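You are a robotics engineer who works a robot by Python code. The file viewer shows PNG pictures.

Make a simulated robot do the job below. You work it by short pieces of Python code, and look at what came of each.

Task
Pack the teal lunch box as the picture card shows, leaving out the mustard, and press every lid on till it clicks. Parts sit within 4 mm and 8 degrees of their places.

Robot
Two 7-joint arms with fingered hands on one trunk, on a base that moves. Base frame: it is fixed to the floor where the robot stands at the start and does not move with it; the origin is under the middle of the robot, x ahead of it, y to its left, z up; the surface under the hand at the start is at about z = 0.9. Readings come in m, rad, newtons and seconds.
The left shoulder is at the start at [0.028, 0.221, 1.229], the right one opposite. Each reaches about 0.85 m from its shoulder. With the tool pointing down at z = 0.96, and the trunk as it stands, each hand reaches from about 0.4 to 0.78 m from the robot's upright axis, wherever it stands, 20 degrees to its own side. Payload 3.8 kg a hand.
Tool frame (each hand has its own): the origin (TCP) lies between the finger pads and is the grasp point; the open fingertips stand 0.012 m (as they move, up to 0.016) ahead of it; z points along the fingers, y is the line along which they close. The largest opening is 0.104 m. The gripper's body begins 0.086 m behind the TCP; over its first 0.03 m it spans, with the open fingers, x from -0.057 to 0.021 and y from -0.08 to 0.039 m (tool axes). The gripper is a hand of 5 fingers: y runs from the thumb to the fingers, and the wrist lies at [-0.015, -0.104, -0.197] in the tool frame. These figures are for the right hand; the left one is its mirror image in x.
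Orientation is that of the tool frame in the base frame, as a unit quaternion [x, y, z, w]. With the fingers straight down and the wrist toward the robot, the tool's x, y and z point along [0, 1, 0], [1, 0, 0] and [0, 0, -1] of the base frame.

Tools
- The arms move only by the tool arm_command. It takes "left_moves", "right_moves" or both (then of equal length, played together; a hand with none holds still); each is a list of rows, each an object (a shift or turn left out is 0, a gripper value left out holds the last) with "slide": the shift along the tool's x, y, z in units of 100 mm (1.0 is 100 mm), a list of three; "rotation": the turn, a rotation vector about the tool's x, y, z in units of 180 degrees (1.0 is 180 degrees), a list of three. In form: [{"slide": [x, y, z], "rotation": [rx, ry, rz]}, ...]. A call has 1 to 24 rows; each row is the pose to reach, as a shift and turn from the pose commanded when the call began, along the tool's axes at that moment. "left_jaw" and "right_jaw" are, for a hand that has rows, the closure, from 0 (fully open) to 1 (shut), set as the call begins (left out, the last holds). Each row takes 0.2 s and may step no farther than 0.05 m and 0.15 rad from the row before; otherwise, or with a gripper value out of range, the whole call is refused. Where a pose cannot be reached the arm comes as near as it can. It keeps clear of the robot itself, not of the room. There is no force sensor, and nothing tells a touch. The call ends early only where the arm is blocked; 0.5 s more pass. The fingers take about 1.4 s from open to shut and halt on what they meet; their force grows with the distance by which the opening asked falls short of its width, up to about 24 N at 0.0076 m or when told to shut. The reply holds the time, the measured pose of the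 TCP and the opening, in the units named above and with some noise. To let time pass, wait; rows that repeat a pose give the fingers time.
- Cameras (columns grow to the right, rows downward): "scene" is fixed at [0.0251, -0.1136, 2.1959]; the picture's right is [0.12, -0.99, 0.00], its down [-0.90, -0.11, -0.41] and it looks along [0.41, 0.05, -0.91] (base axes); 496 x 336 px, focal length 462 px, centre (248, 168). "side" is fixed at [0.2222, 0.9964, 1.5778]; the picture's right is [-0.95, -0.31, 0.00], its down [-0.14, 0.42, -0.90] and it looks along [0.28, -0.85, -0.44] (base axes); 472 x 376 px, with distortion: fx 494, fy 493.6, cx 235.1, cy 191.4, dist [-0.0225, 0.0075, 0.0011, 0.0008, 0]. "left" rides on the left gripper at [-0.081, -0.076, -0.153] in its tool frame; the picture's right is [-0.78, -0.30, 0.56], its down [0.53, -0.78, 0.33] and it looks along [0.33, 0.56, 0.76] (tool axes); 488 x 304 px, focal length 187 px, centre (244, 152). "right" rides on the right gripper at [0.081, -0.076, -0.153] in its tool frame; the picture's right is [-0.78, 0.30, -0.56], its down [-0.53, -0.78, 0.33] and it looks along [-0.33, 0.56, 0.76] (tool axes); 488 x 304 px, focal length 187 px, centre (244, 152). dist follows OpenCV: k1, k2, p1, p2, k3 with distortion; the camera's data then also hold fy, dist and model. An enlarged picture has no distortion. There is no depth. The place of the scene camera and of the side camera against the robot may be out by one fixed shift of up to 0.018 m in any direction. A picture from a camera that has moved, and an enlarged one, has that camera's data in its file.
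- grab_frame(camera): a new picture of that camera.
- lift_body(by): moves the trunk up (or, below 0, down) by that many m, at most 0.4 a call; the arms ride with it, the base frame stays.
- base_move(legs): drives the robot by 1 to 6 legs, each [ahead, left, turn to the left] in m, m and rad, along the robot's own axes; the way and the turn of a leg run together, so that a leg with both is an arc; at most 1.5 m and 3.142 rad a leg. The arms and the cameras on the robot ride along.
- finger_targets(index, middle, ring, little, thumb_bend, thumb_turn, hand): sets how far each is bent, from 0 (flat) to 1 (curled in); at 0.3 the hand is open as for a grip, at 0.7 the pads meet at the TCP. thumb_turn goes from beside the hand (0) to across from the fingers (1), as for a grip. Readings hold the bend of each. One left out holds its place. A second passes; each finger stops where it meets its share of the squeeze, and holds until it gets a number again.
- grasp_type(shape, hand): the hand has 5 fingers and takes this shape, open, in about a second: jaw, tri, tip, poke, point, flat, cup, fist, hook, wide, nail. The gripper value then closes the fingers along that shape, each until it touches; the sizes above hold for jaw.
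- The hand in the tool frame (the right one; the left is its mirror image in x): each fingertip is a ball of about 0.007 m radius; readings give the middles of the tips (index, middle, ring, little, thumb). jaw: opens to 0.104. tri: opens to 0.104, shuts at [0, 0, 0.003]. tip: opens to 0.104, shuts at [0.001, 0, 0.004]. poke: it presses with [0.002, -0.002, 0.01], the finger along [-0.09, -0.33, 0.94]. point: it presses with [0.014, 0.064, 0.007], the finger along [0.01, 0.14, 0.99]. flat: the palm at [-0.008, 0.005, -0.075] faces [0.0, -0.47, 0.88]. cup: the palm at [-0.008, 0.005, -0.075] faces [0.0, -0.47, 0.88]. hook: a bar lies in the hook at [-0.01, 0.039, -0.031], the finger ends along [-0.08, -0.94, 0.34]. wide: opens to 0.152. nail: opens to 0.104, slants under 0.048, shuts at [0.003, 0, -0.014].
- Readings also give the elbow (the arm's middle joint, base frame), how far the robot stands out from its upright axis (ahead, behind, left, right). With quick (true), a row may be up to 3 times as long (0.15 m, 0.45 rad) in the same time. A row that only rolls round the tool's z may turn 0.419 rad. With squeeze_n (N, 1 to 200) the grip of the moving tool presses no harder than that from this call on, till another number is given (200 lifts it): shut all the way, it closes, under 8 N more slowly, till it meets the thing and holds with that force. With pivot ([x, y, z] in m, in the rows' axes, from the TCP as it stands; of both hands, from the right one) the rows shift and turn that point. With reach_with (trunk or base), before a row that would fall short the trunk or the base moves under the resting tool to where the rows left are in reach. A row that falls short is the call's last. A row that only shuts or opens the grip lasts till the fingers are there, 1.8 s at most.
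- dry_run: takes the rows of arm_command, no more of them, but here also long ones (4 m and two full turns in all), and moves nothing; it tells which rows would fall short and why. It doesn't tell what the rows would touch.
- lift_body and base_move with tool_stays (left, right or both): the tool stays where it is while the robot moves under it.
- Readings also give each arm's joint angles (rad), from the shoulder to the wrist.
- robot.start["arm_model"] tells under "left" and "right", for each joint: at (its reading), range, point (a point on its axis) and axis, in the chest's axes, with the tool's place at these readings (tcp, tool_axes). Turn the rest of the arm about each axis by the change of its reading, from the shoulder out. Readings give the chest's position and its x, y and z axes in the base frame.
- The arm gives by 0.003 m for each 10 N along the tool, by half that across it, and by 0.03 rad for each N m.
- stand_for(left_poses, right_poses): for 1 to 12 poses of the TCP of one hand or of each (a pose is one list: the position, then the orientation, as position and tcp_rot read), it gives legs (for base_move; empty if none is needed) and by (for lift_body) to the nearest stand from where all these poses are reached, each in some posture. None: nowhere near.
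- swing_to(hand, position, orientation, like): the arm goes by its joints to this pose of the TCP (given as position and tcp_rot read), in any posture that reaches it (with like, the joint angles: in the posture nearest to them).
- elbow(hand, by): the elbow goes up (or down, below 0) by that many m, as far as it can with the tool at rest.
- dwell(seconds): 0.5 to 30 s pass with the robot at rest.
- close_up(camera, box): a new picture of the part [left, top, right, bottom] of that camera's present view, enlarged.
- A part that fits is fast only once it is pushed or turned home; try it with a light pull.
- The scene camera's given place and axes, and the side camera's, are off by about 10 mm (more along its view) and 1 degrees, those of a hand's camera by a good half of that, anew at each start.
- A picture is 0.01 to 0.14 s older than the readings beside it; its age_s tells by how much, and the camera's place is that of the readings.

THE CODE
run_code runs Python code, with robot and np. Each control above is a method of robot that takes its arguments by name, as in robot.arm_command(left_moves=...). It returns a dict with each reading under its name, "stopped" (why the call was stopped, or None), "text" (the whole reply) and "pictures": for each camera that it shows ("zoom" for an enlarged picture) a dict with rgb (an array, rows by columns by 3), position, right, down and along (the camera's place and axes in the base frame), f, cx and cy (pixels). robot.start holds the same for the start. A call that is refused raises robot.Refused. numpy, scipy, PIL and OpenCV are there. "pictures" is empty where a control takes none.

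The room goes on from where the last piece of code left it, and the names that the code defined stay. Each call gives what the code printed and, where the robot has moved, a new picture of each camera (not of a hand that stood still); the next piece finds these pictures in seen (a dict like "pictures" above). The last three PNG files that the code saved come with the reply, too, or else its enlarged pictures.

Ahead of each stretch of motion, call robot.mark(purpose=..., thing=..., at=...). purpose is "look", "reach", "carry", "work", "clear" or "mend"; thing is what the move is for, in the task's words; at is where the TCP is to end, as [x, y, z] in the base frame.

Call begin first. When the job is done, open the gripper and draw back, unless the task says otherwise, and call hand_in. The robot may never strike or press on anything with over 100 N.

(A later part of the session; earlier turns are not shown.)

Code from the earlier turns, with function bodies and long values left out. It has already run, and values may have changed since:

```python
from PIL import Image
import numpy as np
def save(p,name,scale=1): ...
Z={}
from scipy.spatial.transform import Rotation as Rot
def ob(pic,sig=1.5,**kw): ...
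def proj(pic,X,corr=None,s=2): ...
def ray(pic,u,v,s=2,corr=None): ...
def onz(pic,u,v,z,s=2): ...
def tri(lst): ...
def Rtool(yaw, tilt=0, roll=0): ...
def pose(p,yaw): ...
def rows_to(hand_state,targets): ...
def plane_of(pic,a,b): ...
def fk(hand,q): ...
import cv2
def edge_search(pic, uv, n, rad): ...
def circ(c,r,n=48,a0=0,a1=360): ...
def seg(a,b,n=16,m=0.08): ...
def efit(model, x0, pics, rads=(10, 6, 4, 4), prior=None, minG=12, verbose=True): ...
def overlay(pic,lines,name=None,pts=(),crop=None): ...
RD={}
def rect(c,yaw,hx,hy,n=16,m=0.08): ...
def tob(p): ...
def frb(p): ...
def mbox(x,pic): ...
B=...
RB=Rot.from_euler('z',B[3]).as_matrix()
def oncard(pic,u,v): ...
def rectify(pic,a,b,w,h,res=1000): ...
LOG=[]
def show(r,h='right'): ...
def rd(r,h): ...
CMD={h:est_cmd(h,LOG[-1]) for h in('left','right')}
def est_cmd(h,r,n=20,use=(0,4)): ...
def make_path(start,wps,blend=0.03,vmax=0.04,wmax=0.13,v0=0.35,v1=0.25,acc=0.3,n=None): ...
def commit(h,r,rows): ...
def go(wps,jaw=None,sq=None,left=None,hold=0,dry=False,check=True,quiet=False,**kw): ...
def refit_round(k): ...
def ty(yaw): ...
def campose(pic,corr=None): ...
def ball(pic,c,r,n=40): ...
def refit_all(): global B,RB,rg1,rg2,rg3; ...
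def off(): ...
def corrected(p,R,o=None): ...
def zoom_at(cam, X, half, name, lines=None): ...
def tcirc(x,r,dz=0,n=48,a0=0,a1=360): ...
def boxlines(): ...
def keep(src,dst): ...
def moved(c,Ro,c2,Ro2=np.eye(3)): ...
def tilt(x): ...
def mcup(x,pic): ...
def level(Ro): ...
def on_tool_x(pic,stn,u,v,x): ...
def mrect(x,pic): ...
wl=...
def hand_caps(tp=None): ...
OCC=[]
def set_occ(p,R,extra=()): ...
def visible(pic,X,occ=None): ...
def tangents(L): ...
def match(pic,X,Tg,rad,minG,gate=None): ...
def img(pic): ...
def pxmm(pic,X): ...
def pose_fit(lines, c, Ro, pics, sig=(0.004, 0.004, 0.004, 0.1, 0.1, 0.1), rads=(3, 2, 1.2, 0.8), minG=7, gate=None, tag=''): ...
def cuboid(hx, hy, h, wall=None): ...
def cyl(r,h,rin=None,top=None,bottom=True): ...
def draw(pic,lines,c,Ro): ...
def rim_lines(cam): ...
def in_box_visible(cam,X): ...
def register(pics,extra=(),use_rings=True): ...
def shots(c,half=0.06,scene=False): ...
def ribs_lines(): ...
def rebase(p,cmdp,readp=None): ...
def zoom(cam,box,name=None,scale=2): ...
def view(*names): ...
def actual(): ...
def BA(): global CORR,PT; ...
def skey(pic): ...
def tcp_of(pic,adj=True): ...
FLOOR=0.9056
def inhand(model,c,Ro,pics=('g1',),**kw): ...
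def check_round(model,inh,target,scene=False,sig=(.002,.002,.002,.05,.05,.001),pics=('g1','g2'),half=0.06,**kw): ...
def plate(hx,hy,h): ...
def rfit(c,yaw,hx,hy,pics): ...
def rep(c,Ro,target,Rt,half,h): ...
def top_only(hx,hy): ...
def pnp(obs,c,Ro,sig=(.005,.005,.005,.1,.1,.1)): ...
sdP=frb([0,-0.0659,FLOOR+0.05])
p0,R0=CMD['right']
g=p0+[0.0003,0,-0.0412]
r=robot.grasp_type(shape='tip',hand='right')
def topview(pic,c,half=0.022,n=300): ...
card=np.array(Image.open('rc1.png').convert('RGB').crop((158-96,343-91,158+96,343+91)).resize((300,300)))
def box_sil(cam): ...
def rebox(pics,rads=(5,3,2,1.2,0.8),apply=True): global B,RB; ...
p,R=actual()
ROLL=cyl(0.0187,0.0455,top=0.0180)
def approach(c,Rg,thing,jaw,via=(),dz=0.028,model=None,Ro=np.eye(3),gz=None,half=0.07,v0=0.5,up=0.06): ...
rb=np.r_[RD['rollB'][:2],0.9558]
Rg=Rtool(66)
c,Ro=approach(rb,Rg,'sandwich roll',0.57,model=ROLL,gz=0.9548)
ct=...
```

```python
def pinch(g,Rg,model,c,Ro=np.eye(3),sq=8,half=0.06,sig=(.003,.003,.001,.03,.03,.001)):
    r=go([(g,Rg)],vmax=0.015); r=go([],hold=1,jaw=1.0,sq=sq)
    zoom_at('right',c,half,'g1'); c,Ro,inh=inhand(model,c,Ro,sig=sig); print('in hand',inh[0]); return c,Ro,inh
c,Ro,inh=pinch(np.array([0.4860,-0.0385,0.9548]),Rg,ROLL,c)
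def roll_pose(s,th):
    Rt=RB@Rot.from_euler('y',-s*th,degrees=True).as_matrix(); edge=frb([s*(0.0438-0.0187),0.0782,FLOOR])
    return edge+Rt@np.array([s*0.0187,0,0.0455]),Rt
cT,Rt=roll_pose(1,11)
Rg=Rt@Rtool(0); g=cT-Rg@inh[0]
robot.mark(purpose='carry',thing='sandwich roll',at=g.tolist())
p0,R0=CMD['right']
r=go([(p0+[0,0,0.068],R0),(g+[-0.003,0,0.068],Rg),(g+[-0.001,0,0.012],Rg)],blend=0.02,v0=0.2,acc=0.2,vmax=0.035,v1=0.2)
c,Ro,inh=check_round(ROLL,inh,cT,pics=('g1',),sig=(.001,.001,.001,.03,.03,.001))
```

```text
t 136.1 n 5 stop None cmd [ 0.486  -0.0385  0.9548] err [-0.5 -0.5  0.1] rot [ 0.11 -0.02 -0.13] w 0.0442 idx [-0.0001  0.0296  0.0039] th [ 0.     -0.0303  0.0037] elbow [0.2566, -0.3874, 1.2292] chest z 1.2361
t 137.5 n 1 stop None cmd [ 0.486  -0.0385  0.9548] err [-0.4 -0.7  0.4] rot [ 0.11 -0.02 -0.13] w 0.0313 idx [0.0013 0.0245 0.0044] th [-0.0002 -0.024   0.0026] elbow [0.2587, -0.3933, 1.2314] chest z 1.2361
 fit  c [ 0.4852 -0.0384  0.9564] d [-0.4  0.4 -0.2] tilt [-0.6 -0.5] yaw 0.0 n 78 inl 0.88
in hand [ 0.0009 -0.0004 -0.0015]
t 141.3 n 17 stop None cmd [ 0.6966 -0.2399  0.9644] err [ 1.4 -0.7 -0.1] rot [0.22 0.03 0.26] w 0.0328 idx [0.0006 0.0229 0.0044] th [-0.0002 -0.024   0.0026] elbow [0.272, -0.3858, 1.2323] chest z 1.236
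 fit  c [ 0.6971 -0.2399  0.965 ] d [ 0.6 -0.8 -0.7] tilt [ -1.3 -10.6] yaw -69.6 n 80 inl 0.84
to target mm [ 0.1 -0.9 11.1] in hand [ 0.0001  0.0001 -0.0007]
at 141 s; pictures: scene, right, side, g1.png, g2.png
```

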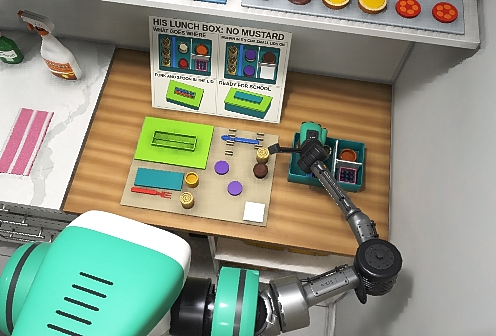

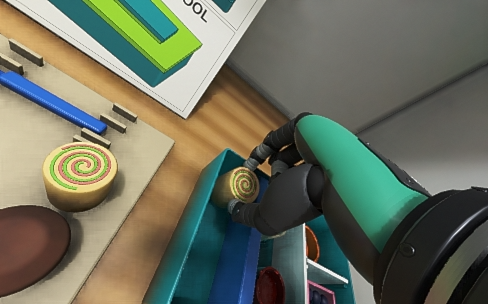

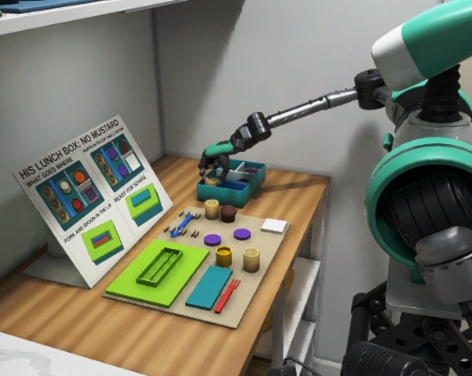

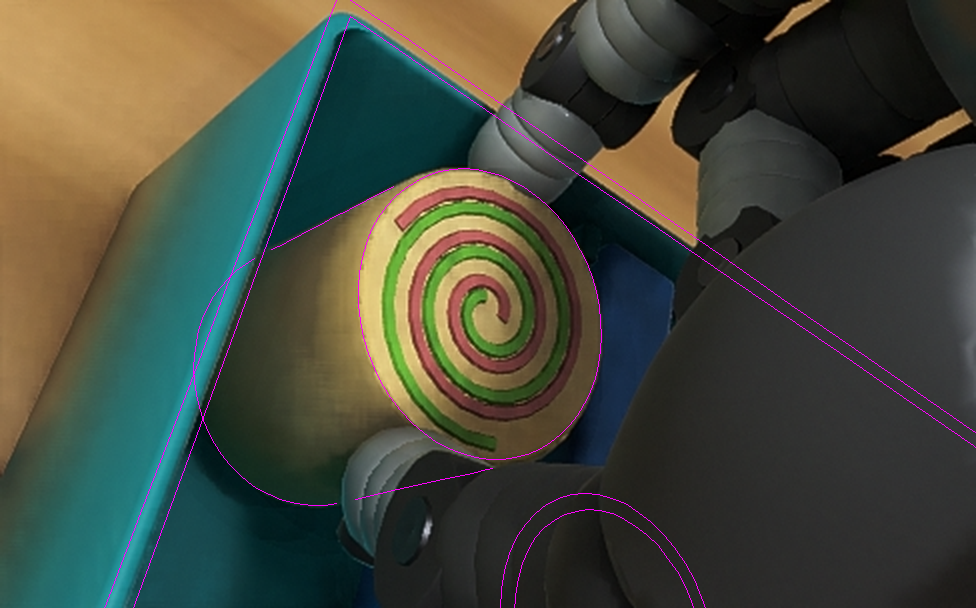

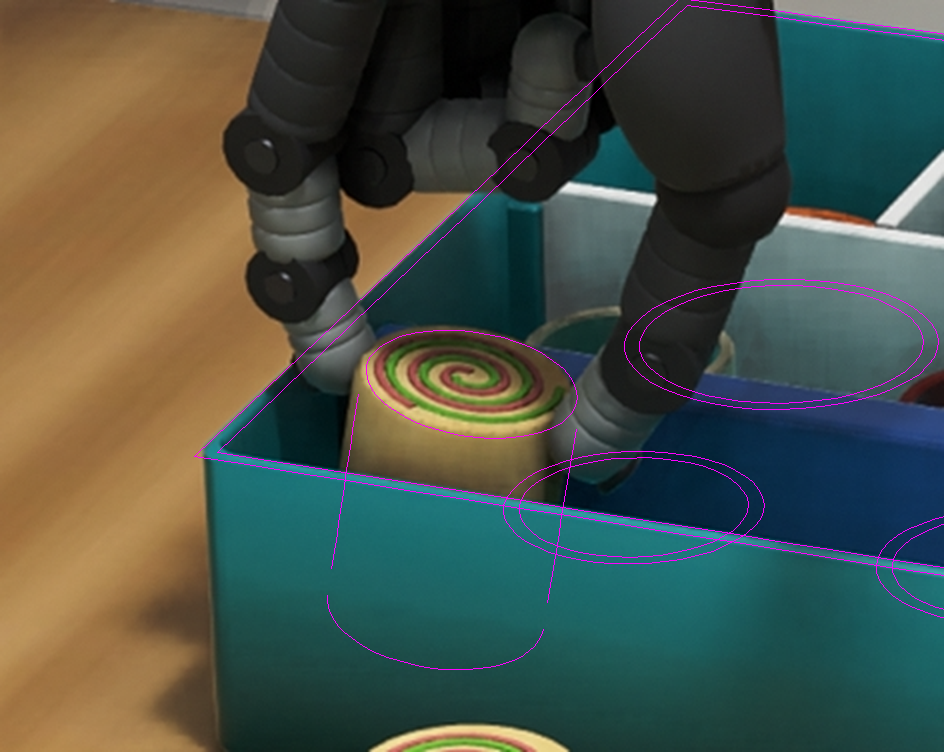

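```python
p0,R0=CMD['right']; g=p0+[-0.0012,0.0005,-0.0115]
r=go([(g+[0,0,0.008],R0),(g,R0)],vmax=0.008,blend=0.002); print(r['right_bend'])
robot.mark(purpose='clear',thing='sandwich roll',at=(g+[0,0,0.05]).tolist())
r=robot.finger_targets(thumb_bend=r['right_bend'][4]-0.07,hand='right'); LOG.append(r); print(r['right_fingertips'][0],r['right_fingertips'][4])
r=go([(g+[0.0,0,0.013],R0),(g+[-0.004,0,0.045],R0)],vmax=0.018,v0=0.15,acc=0.12,v1=1.0,blend=0.005)
rc=np.r_[RD['rollC'][:2],0.9558]; Rg=Rtool(-2)
c,Ro=approach(rc,Rg,'sandwich roll',0.57,via=[(g+[-0.03,0.04,0.07],Rt@Rtool(0))],model=ROLL,gz=0.9548)
zoom('scene',[285,125,375,190],'g6'); zoom('side',[185,145,275,215],'g5'); OCC[:]=[]
rebox(['g5','g6'],rads=(2,1.2,0.8))
TOP=lambda r_: (lambda cam:[circ([0,0,0],r_,60)])
cr,_=pose_fit(TOP(0.018),frb([0.0438,0.0782,FLOOR+0.0458]),np.eye(3),['g5','g6'],sig=(.004,.004,.0005,.002,.002,.001),rads=(4,2,1.2,0.8)); print(tob(cr)); overlay('g6',[circ(frb([0.0438,0.0782,FLOOR+0.0458]),0.018)],name='g6')
```

```text
t 142.3 n 4 stop None cmd [ 0.6954 -0.2394  0.9529] err [0.8 0.4 0.2] rot [0.24 0.03 0.1 ] w 0.0328 idx [0.0006 0.0229 0.0044] th [-0.0002 -0.024   0.0026] elbow [0.2744, -0.3878, 1.2256] chest z 1.236
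[0.57, 1.0, 1.0, 1.0, 0.58, 1.0]
[0.0008, 0.0239, 0.004] [-0.0012, -0.0332, 0.0036]
t 144.9 n 6 stop None cmd [ 0.6914 -0.2394  0.9979] err [ 0.  -0.1  0.2] rot [ 0.16 -0.05  0.1 ] w 0.0409 idx [0.0008 0.0239 0.004 ] th [-0.0011 -0.0321  0.0031] elbow [0.2616, -0.3915, 1.2355] chest z 1.236
t 148.0 n 13 stop None cmd [0.4838 0.0847 0.9828] err [-1.3  0.4 -2.1] rot [-0.08 -0.08 -0.11] w 0.044 idx [0.0001 0.0287 0.004 ] th [ 0.0008 -0.0302  0.0035] elbow [0.4076, -0.2439, 1.2437] chest z 1.2347
 fit sandwich roll c [0.484  0.0836 0.9547] d [ 0.2 -1.1 -1.1] tilt [-0.   0.2] yaw 0.0 n 84 inl 0.93
 fit box c [ 0.6576 -0.3153  0.9591] d [ 0.  -0.3  0.3] tilt [ 0.1 -0.1] yaw -3.4 n 416 inl 0.92
 fit  c [ 0.7041 -0.2398  0.9524] d [-1.9  0.   1. ] tilt [ 4.1 -0. ] yaw -0.0 n 55 inl 0.78
[0.0419 0.0781 0.9524]
at 148 s; pictures: scene, right, side, g1.png, g6.png
```

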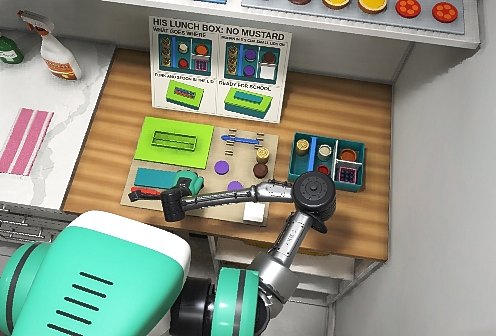

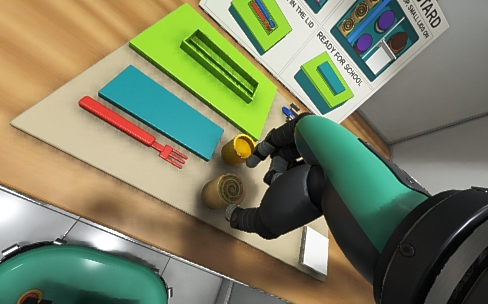

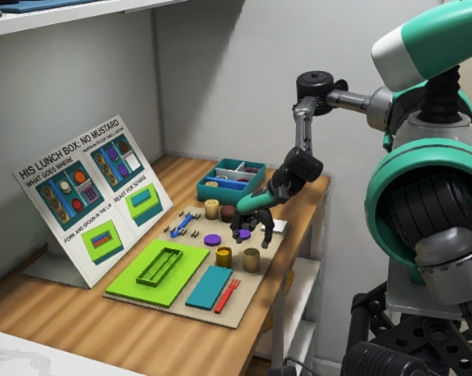

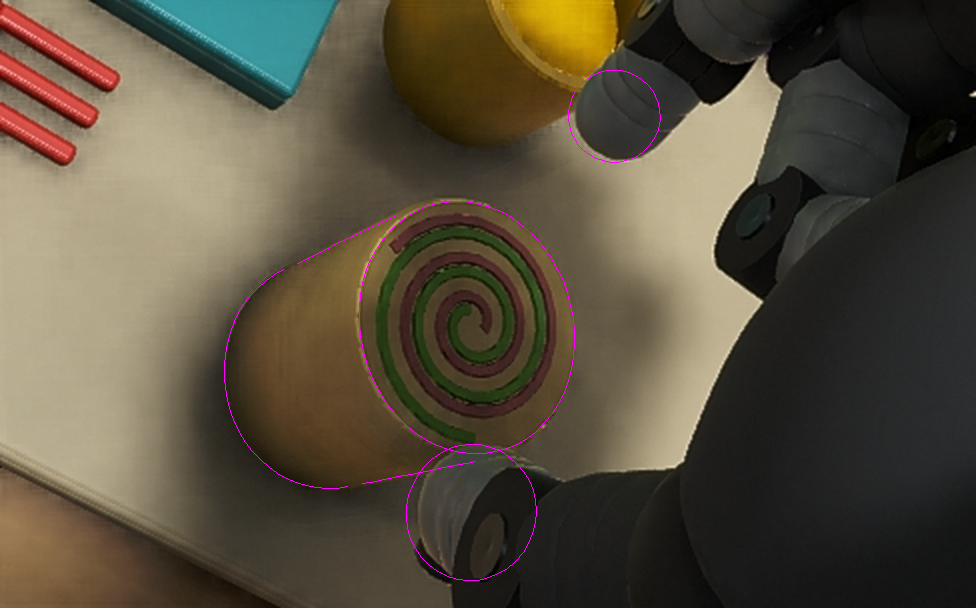

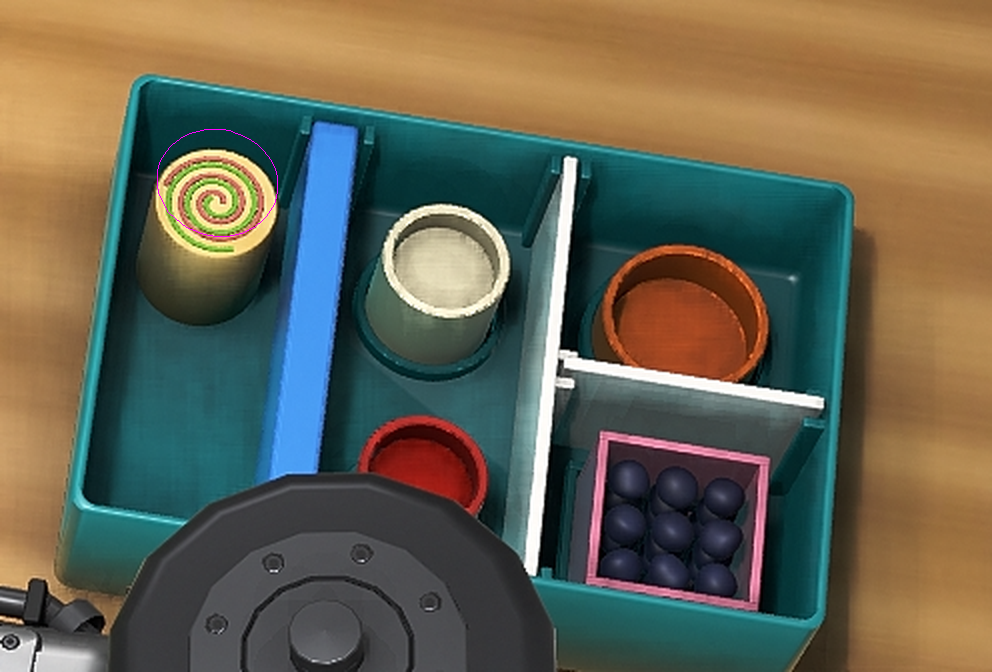

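```python
def roll_at(x0,y0=0.0782,pics=('g5','g6')):
    cr,Rr=pose_fit(cyl(0.0187,0.0455,top=0.0180,bottom=False),frb([x0,y0,FLOOR+0.0458]),np.eye(3),list(pics),sig=(.003,.003,.0005,.005,.005,.001),rads=(2,1.2,0.8)); print('  box frame',tob(cr)); return cr
s=tob(onz('g6',216,203,FLOOR+0.046)); print(s); cr=roll_at(s[0],s[1])
overlay('g5',draw('g5',ROLL,cr,np.eye(3)),name='g5')
c,Ro,inh=pinch(np.array([0.4840,0.0842,0.9552]),Rg,ROLL,c)
Rg=RB@Rtool(0); w=lambda xb,dz: frb([xb,tob(cr)[1],FLOOR+0.0455+dz])-Rg@inh[0]
robot.mark(purpose='carry',thing='sandwich roll',at=w(-0.006,0.016).tolist())
p0,R0=CMD['right']
r=go([(p0+[0,0,0.068],R0),(w(-0.008,0.068),Rg),(w(-0.006,0.016),Rg)],blend=0.02,v0=0.2,acc=0.2,vmax=0.035,v1=0.2)
c,Ro,inh=check_round(ROLL,inh,frb([-0.006,tob(cr)[1],FLOOR+0.0455]),pics=('g1',),sig=(.001,.001,.001,.03,.03,.001))
```

```text
[0.0369 0.078  0.9516]
 fit  c [ 0.6992 -0.2396  0.9515] d [ 0.1 -0.   0.1] tilt [ 0.1 -0.9] yaw -0.0 n 147 inl 0.90
  box frame [0.037  0.078  0.9515]
t 149.3 n 5 stop None cmd [0.484  0.0842 0.9552] err [ 0.7  0.6 -1.1] rot [-0.16 -0.16 -0.11] w 0.044 idx [0.0001 0.0287 0.004 ] th [ 0.0008 -0.0302  0.0035] elbow [0.4112, -0.2441, 1.2303] chest z 1.2324
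t 150.7 n 1 stop None cmd [0.484  0.0842 0.9552] err [ 0.8  0.5 -1. ] rot [-0.08 -0.08 -0.11] w 0.0331 idx [0.0005 0.0229 0.0044] th [-0.0003 -0.0247  0.0029] elbow [0.4112, -0.2441, 1.2303] chest z 1.2324
 fit  c [0.4845 0.0835 0.9543] d [ 0.5 -0.1 -0.4] tilt [ 0.3 -0.3] yaw -0.0 n 62 inl 0.94
in hand [-0.0014  0.0004  0.0003]
t 154.7 n 18 stop None cmd [ 0.656  -0.2357  0.9674] err [-0.2 -0.7  0.4] rot [-0.01 -0.32  0.01] w 0.0331 idx [0.0005 0.0229 0.0044] th [ 0.0005 -0.0249  0.0028] elbow [0.2639, -0.3886, 1.2297] chest z 1.2316
 fit  c [ 0.6581 -0.2383  0.9654] d [ 1.5 -1.3 -1.6] tilt [3.4 1.8] yaw -1.3 n 62 inl 0.76
to target mm [ 1.8 -1.2 14.3] in hand [-0.0026  0.002   0.0018]
at 155 s; pictures: scene, right, side, g5.png, g1.png, g2.png
```

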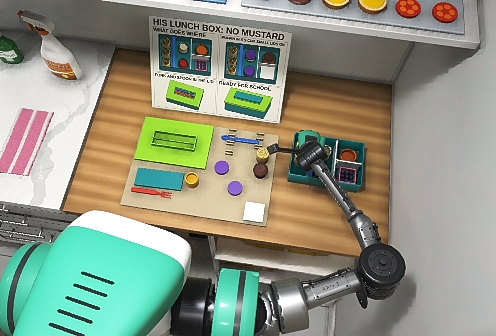

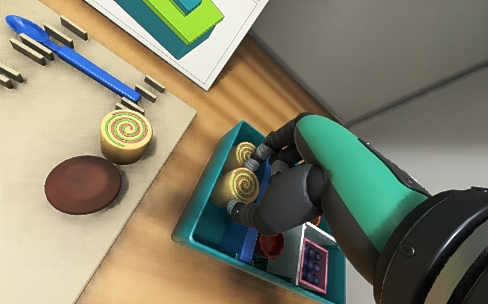

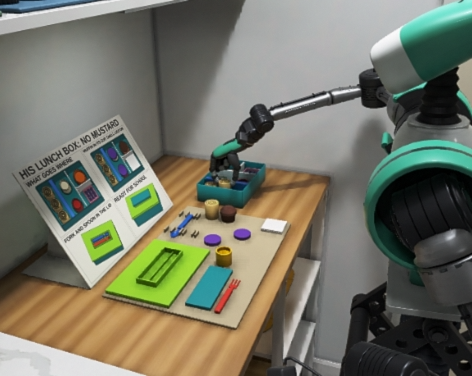

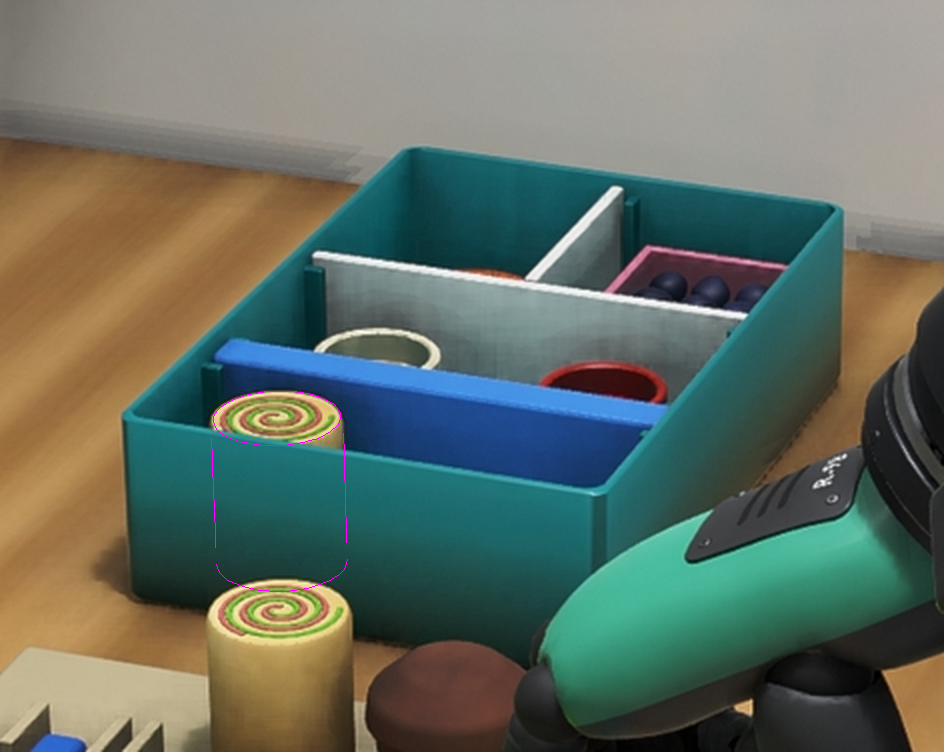

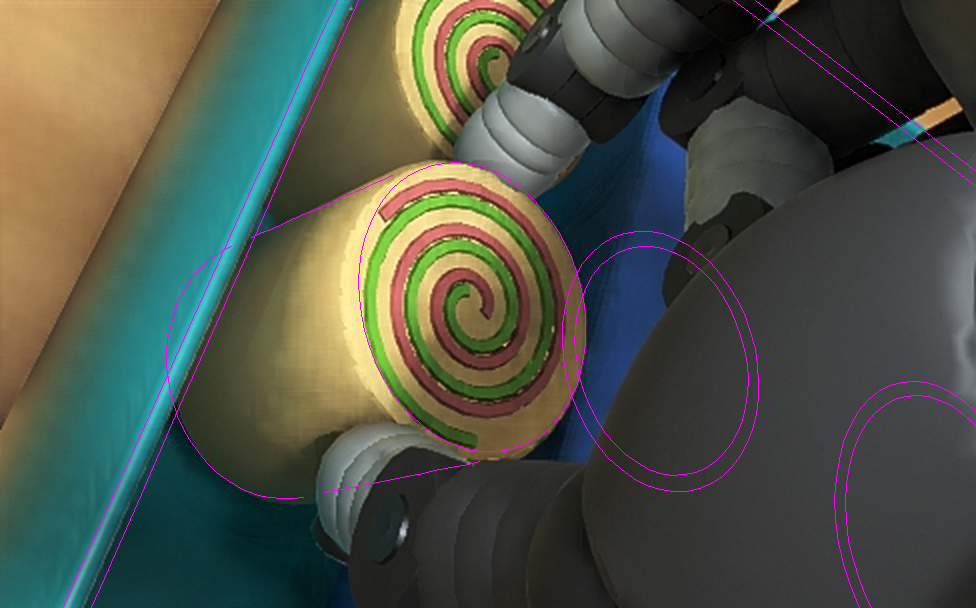

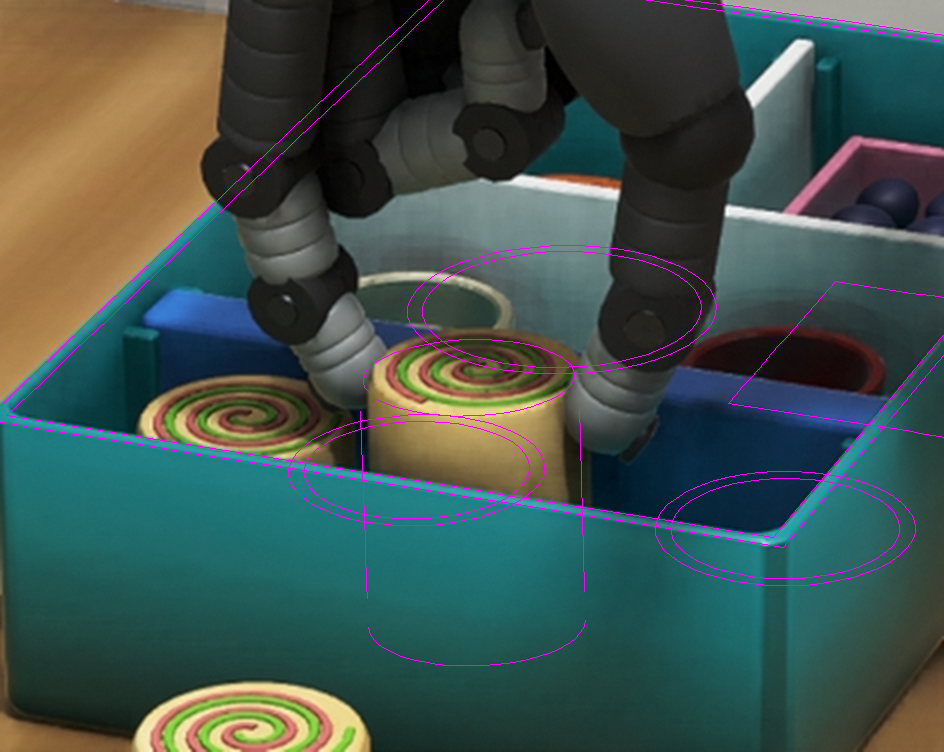

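```python
cs=tri([('g1',468,305),('g2',477,367)]); print(tob(cs)); p,R=tcp_of('g1'); print(R.T@(cs-p))
inh=(R.T@(cs-p),R.T@np.eye(3))
p0,R0=CMD['right']; g=p0+RB@np.array([0.0068-tob(cs)[0],0.078-tob(cs)[1],0])
robot.mark(purpose='work',thing='sandwich roll',at=g.tolist())
r=go([(g,R0)],vmax=0.005,v1=0.3)
zoom('scene',[285,125,375,190],'g6'); zoom_at('side',frb([0.02,0.078,0.955]),0.07,'g5'); p,R=actual(); set_occ(p,R,[(p,p+[0,0,-0.03],0.019)])
overlay('g5',[circ(frb([0.0438,0.0782,FLOOR+0.0458]),0.018),circ(p+R@inh[0],0.018)],name='g5')
```

```text
[-0.0071  0.0804  0.9694]
[ 0.0009 -0.001  -0.0022]
t 156.1 n 6 stop None cmd [ 0.6697 -0.2389  0.9674] err [-1.3  0.6  0. ] rot [-0.   -0.16  0.01] w 0.0331 idx [0.0005 0.0229 0.0044] th [ 0.0005 -0.0249  0.0028] elbow [0.2743, -0.3867, 1.2333] chest z 1.2316
at 156 s; pictures: scene, right, side, g5.png
```

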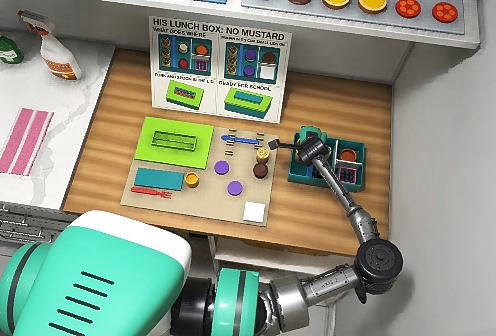

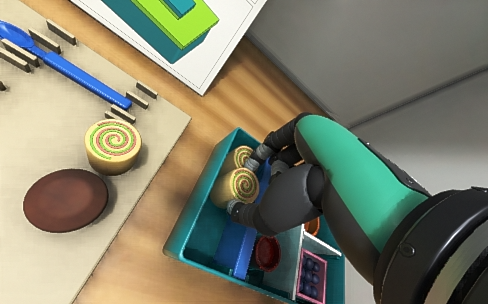

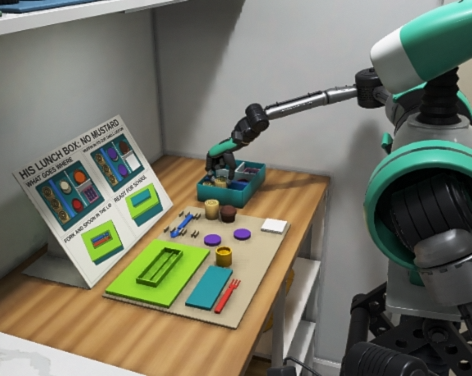

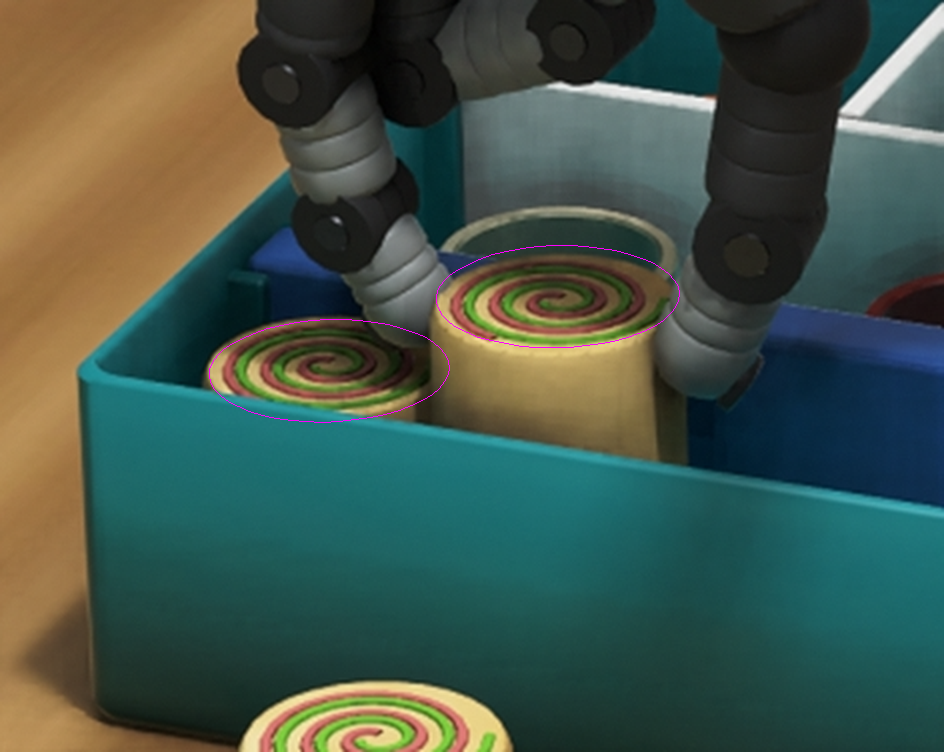

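```python
cT,Rt=roll_pose(-1,12); cT=cT+RB@[-0.0005,0,0]
Rg=Rt@Rtool(0); ih=inh[0]+[0,0.0003,0.0008]; g=cT-Rg@ih
robot.mark(purpose='carry',thing='sandwich roll',at=g.tolist())
p0,R0=CMD['right']
r=go([(p0+RB@[-0.012,0,0],R0),(g+[0.001,0,0.011],Rg)],vmax=0.02,blend=0.005)
p,R=actual(); zoom_at('right',p,0.06,'g1'); zoom_at('side',frb([-0.02,0.078,0.955]),0.08,'g2')
for k in('g1','g2'): overlay(k,[circ([0,0,0],0.018)@Rt.T+cT+[0.001,0,0.011],circ(frb([0.0438,0.0782,FLOOR+0.0458]),0.018)]+boxlines()[:8],name=k,pts=[cT+[0.001,0,0.011]])
```

```text
t 157.5 n 5 stop None cmd [ 0.6293 -0.2361  0.9635] err [ 0.8 -0.5  0.8] rot [ 0.2  -0.23 -0.03] w 0.0323 idx [0.0005 0.0229 0.0044] th [ 0.0005 -0.0249  0.0028] elbow [0.2713, -0.3847, 1.2357] chest z 1.2316
at 158 s; pictures: scene, right, side, g1.png, g2.png
```

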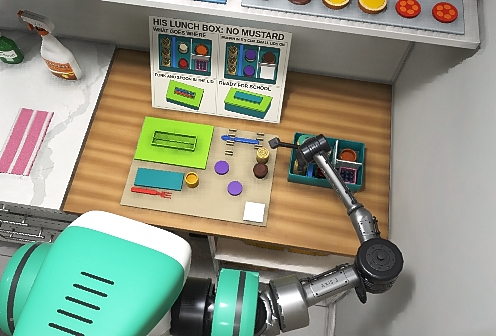

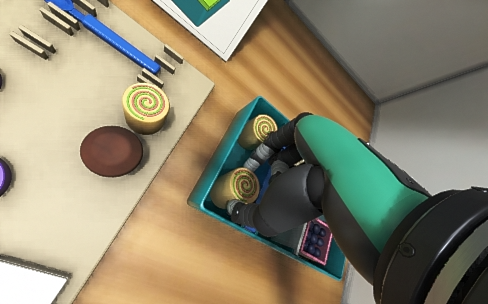

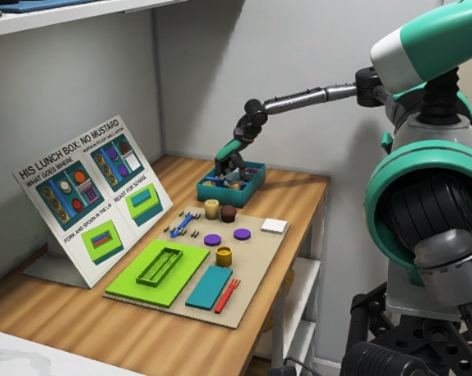

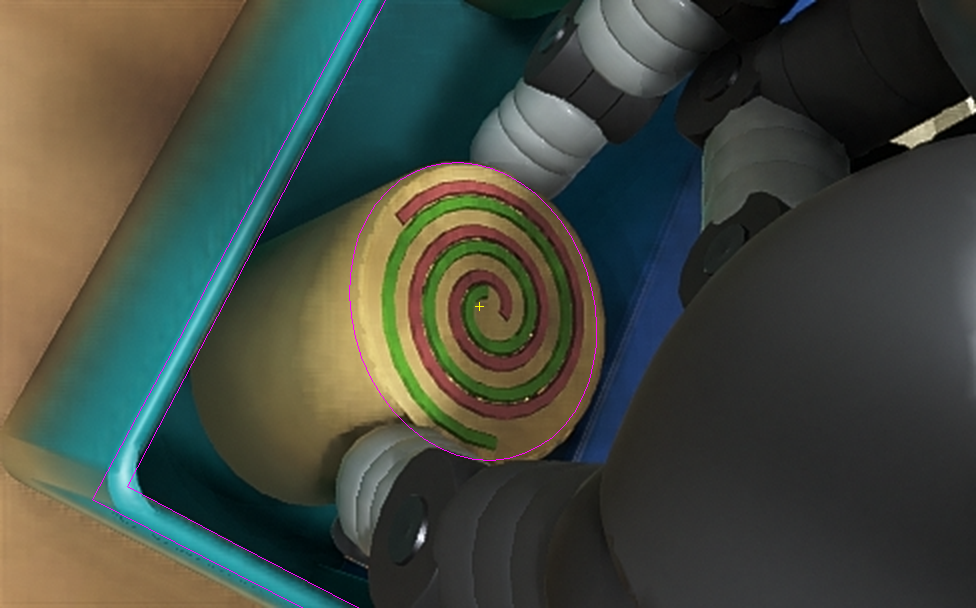

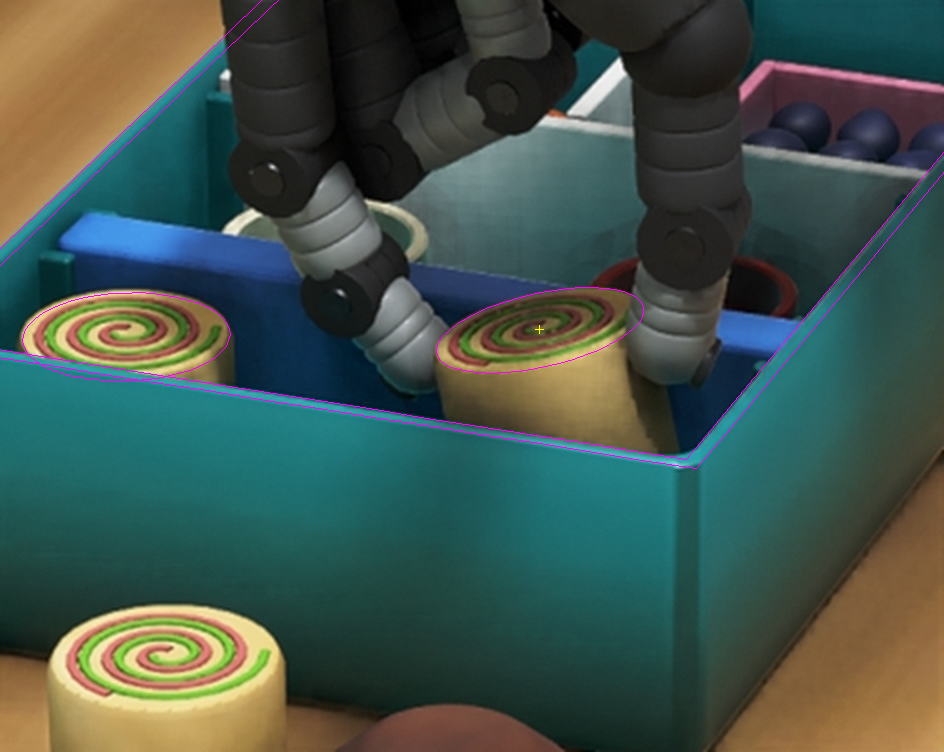

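```python
p0,R0=CMD['right']; g=p0+[-0.001,0.0006,-0.0108]
r=go([(g+[0,0,0.008],R0),(g,R0)],vmax=0.008,blend=0.002); print(r['right_bend'])
robot.mark(purpose='clear',thing='sandwich roll',at=(g+[0,0,0.05]).tolist())
r=robot.finger_targets(index=r['right_bend'][0]-0.06,hand='right'); LOG.append(r); print(r['right_fingertips'][0],r['right_fingertips'][4])
r=go([(g+[0.0,0,0.015],R0),(g+[0.0,0.004,0.045],R0)],vmax=0.022,v0=0.3,acc=0.25,v1=1.0,blend=0.005)
ra=np.r_[RD['rollA'][:2],0.9558]; Rg=Rtool(35)
c,Ro=approach(ra,Rg,'sandwich roll',0.57,model=ROLL,gz=0.9552,up=0.05)
zoom('scene',[285,125,375,190],'g6'); zoom('side',[185,145,275,215],'g5')
for k in('g5','g6'): overlay(k,[circ(frb([s*0.0438,0.0782,FLOOR+0.0458]),0.018) for s in(1,-1)]+boxlines()[:4],name=k)
```

```text
t 158.7 n 4 stop None cmd [ 0.6283 -0.2355  0.9527] err [ 0.  -0.2  1.7] rot [ 0.02 -0.22 -0.17] w 0.0323 idx [0.0005 0.0229 0.0044] th [ 0.0005 -0.0249  0.0028] elbow [0.2738, -0.3837, 1.2358] chest z 1.2316
[0.57, 1.0, 1.0, 1.0, 0.57, 1.0]
[-0.0005, 0.032, 0.0031] [0.0005, -0.0249, 0.0028]
t 161.4 n 4 stop None cmd [ 0.6283 -0.2315  0.9977] err [-1.   0.2  0.2] rot [ 0.28 -0.31 -0.04] w 0.0414 idx [0.0025 0.0316 0.0035] th [ 0.0005 -0.0249  0.0028] elbow [0.2701, -0.3841, 1.2432] chest z 1.2316
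t 163.5 n 8 stop None cmd [ 0.6552 -0.1208  0.9832] err [ 1.3 -0.7 -1.4] rot [0.   0.   0.08] w 0.0443 idx [0.0001 0.0293 0.0046] th [ 0.0002 -0.0307  0.003 ] elbow [0.3072, -0.3673, 1.2346] chest z 1.233
 fit sandwich roll c [ 0.6559 -0.1223  0.9558] d [ 0.7 -1.5 -0. ] tilt [-0. -0.] yaw 0.0 n 12 inl 0.58
at 164 s; pictures: scene, right, side, g1.png, g5.png, g6.png
```

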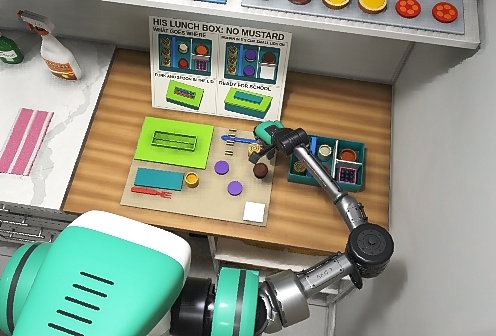

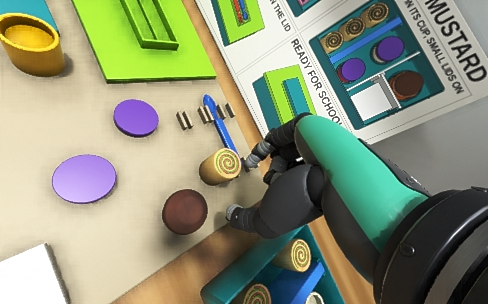

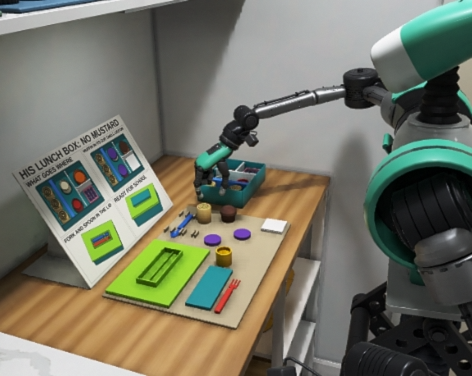

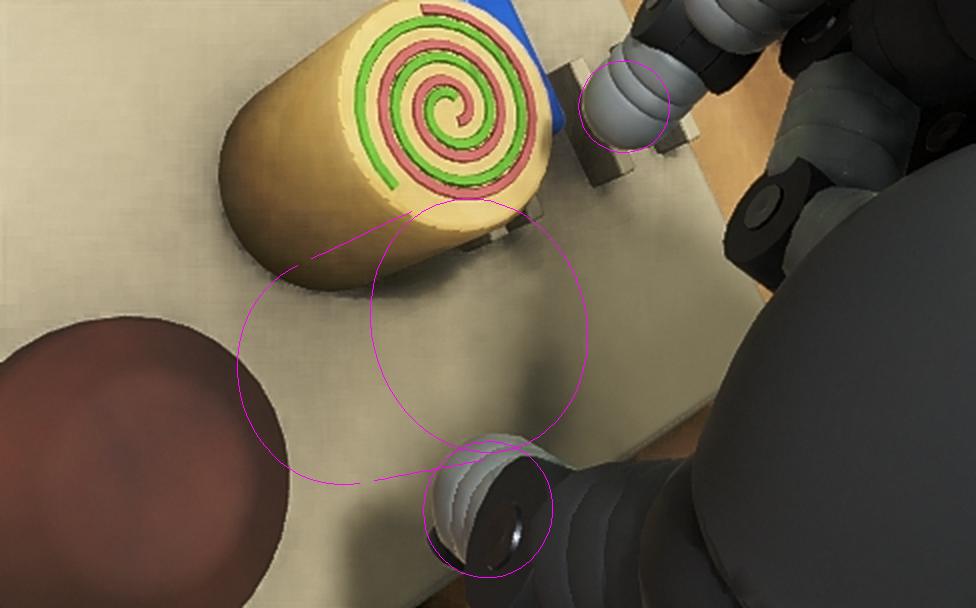

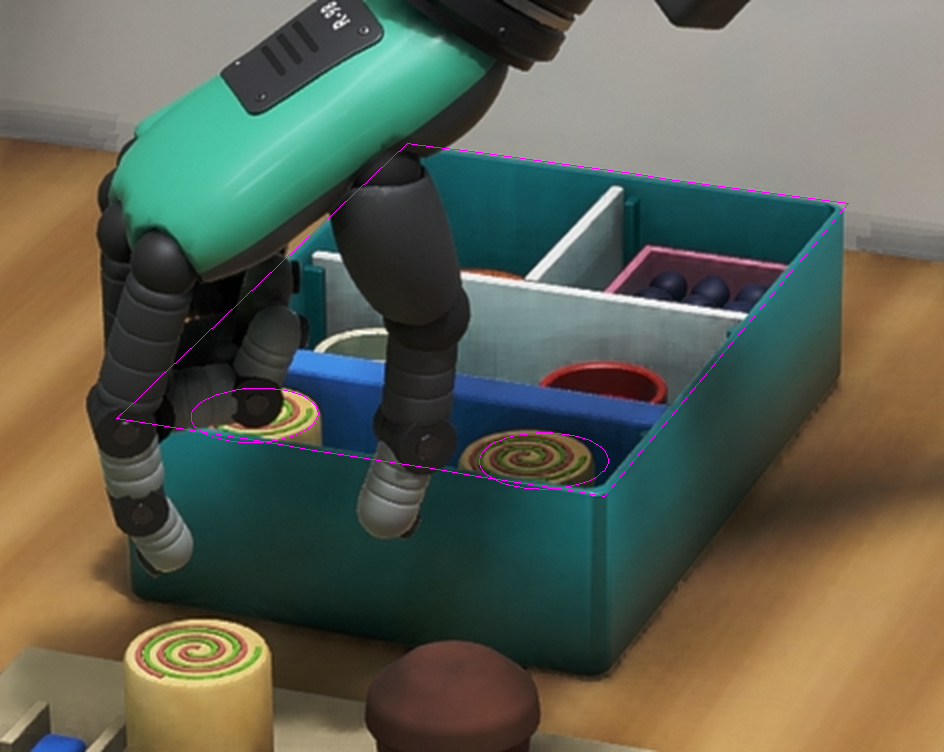

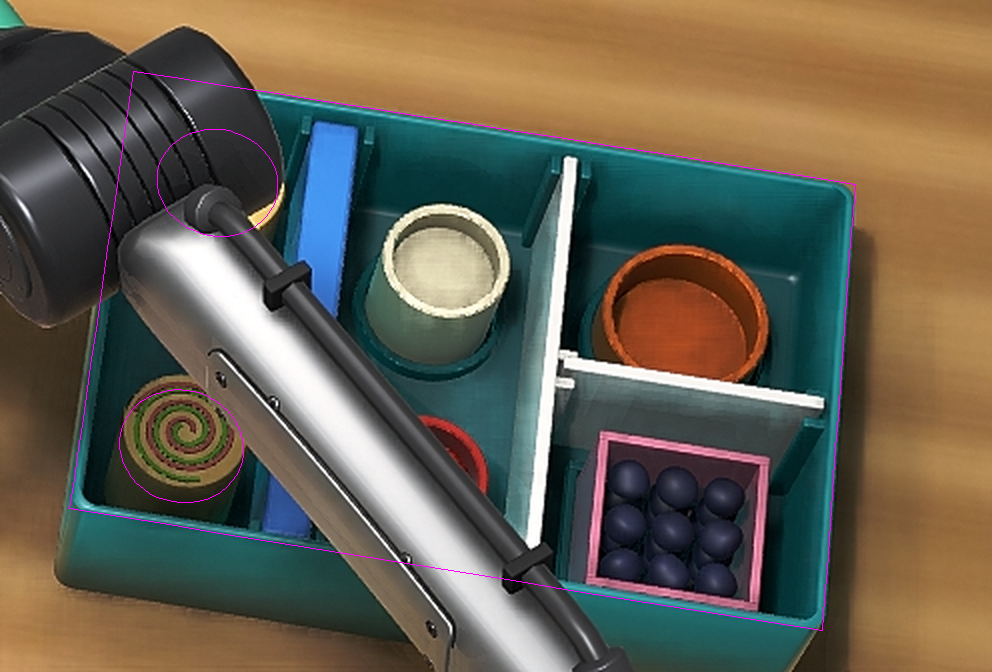

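```python
p,R=actual(); set_occ(p,R)
ca=tri([('g1',452,110),('g5',198,651)]); print('rollA',ca)
zoom_at('right',ca,0.06,'g1'); zoom_at('side',ca,0.09,'g2'); zoom('scene',[200,115,283,233],'g4')
ca2,Ra=pose_fit(ROLL,[ca[0],ca[1],0.9558],np.eye(3),['g1','g2'],sig=(.002,.002,.0005,.003,.003,.001),rads=(1.5,1,0.8))
s=tob(tri([('g6',186,430),('g5',528,456)])); print('near roll',s)
muf=tri([('a2',786,90),('l1',568,310),('r3',494,290)]); print('muffin',muf)
L=[circ(RD[k][:3],RD[k][3]) for k in('lid1','lid2','must')]+rect([0.4772,-0.1135,0.9188],wl[3],0.0283,0.0283,m=0)
overlay('g4',L,name='g4',pts=[muf]); overlay('g1',draw('g1',ROLL,ca2,Ra),name='g1'); overlay('g2',draw('g2',ROLL,ca2,Ra)+L,name='g2')
```

```text
rollA [ 0.6672 -0.0929  0.9562]
 fit  c [ 0.6672 -0.0927  0.9558] d [-0.1  0.2  0. ] tilt [-0.5 -0.7] yaw 0.0 n 237 inl 0.92
near roll [-0.0387  0.0777  0.952 ]
muffin [ 0.6048 -0.1183  0.9423]
at 164 s; pictures: g4.png, g1.png, g2.png
```

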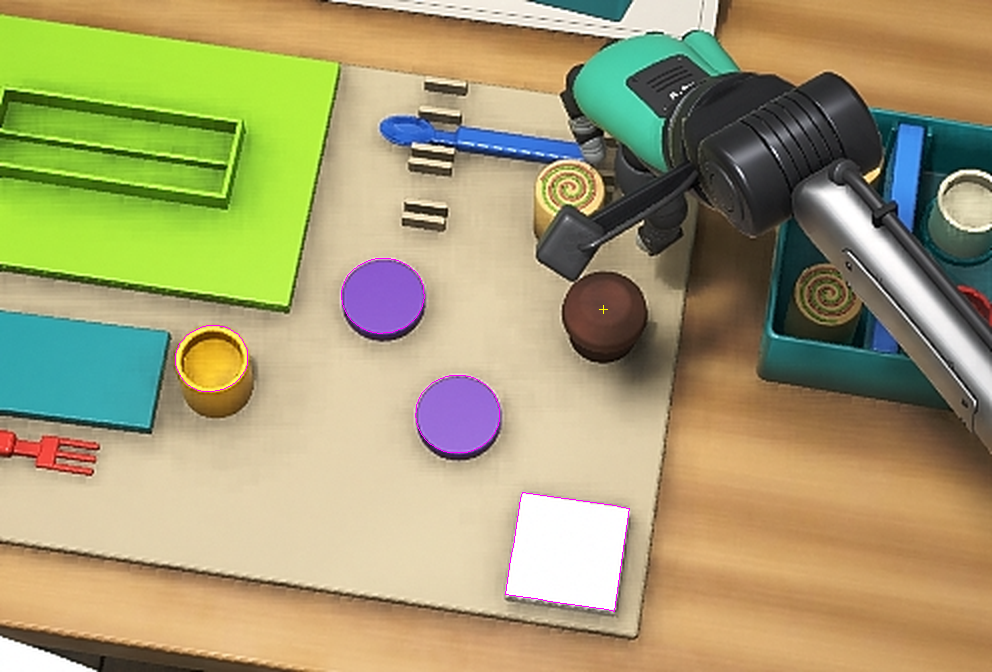

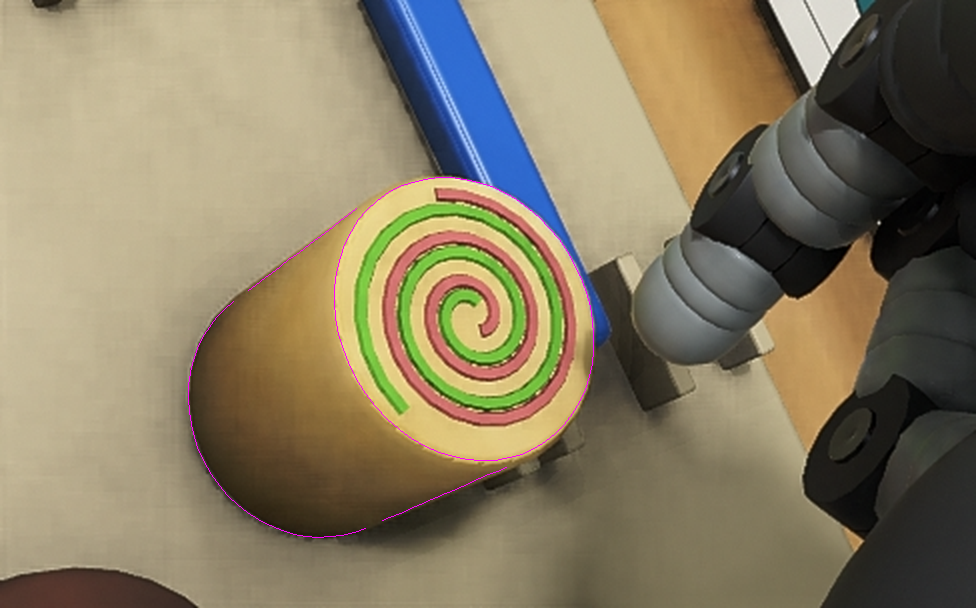

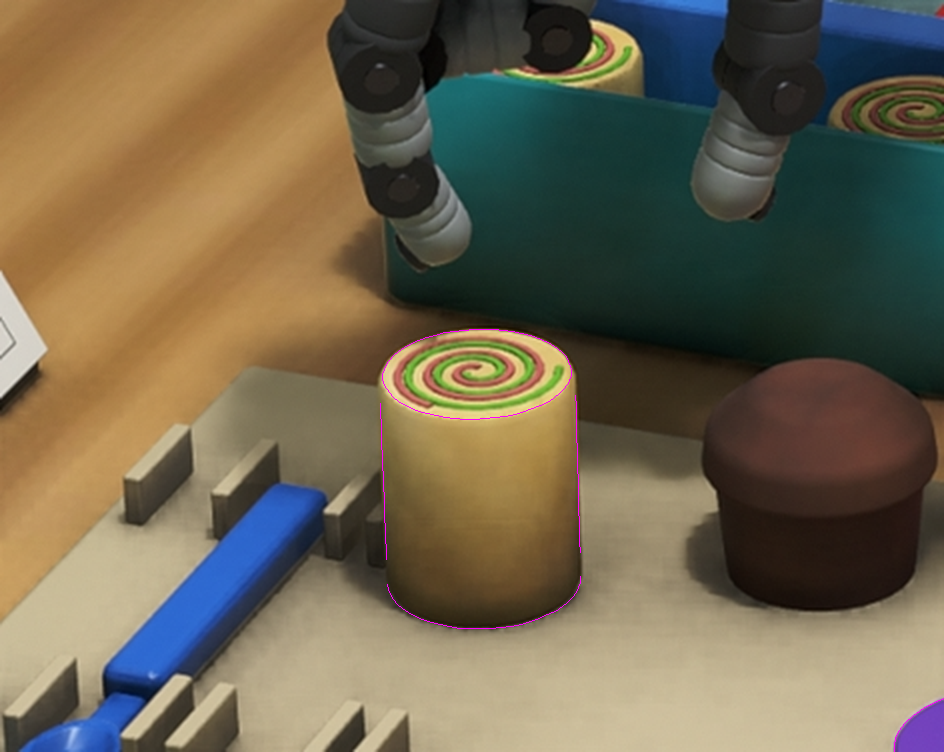

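```python
g=np.array([ca2[0],ca2[1],0.9555]); robot.mark(purpose='reach',thing='sandwich roll',at=g.tolist())
r=go([(g+[0,0,0.024],Rg),(g,Rg)],vmax=0.018,blend=0.006)
r=go([],hold=1,jaw=1.0,sq=8)
zoom_at('right',ca2,0.06,'g1'); p,R=tcp_of('g1'); inh=(R.T@(ca2-p),R.T); print(inh[0])
Rg=RB@Rtool(37); w=lambda xb,dz: frb([xb,0.0779,FLOOR+0.0456+dz])-Rg@inh[0]
robot.mark(purpose='carry',thing='sandwich roll',at=w(0,0).tolist())
p0,R0=CMD['right']
r=go([(p0+[0,0,0.066],R0),(w(0.0025,0.066),Rg),(w(0.0025,0.05),Rg)],blend=0.015,v0=0.2,acc=0.2,vmax=0.035,v1=0.2)
p,R=actual(); c=p+R@inh[0]; zoom_at('right',c,0.06,'g1'); zoom_at('side',c-[0,0,0.03],0.08,'g2'); set_occ(p,R)
c,Ro=pose_fit(ROLL,c,R@inh[1],['g2'],sig=(.002,.0007,.001,.01,.03,.001),rads=(2,1.2,0.8)); print(tob(c))
for k in('g1','g2'): overlay(k,draw(k,ROLL,c,Ro)+boxlines()[:8],name=k,pts=[c])
```

```text
t 165.1 n 6 stop None cmd [ 0.6672 -0.0927  0.9555] err [ 1.   0.  -0.1] rot [0.   0.   0.08] w 0.0443 idx [0.0001 0.0293 0.0046] th [ 0.0002 -0.0307  0.003 ] elbow [0.3283, -0.3506, 1.2257] chest z 1.233
t 166.4 n 1 stop None cmd [ 0.6672 -0.0927  0.9555] err [ 0.7 -0.2 -0.2] rot [0.   0.   0.08] w 0.0338 idx [0.0001 0.0227 0.0041] th [-0.0005 -0.0249  0.0033] elbow [0.3276, -0.3501, 1.2238] chest z 1.233
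[ 0.0001 -0.0005 -0.0005]
t 169.0 n 11 stop None cmd [ 0.6653 -0.2375  1.0007] err [ 0.1  0.8 -0.8] rot [0.   0.   0.11] w 0.0335 idx [0.0001 0.0227 0.0041] th [-0.0005 -0.0249  0.0033] elbow [0.2704, -0.3861, 1.2306] chest z 1.234
 fit  c [ 0.6651 -0.2373  1.0017] d [ 0.2 -0.2  0.8] tilt [2.4 0.2] yaw -1.2 n 99 inl 0.92
[0.0028 0.0783 1.0017]
at 169 s; pictures: scene, right, side, g1.png, g2.png
```

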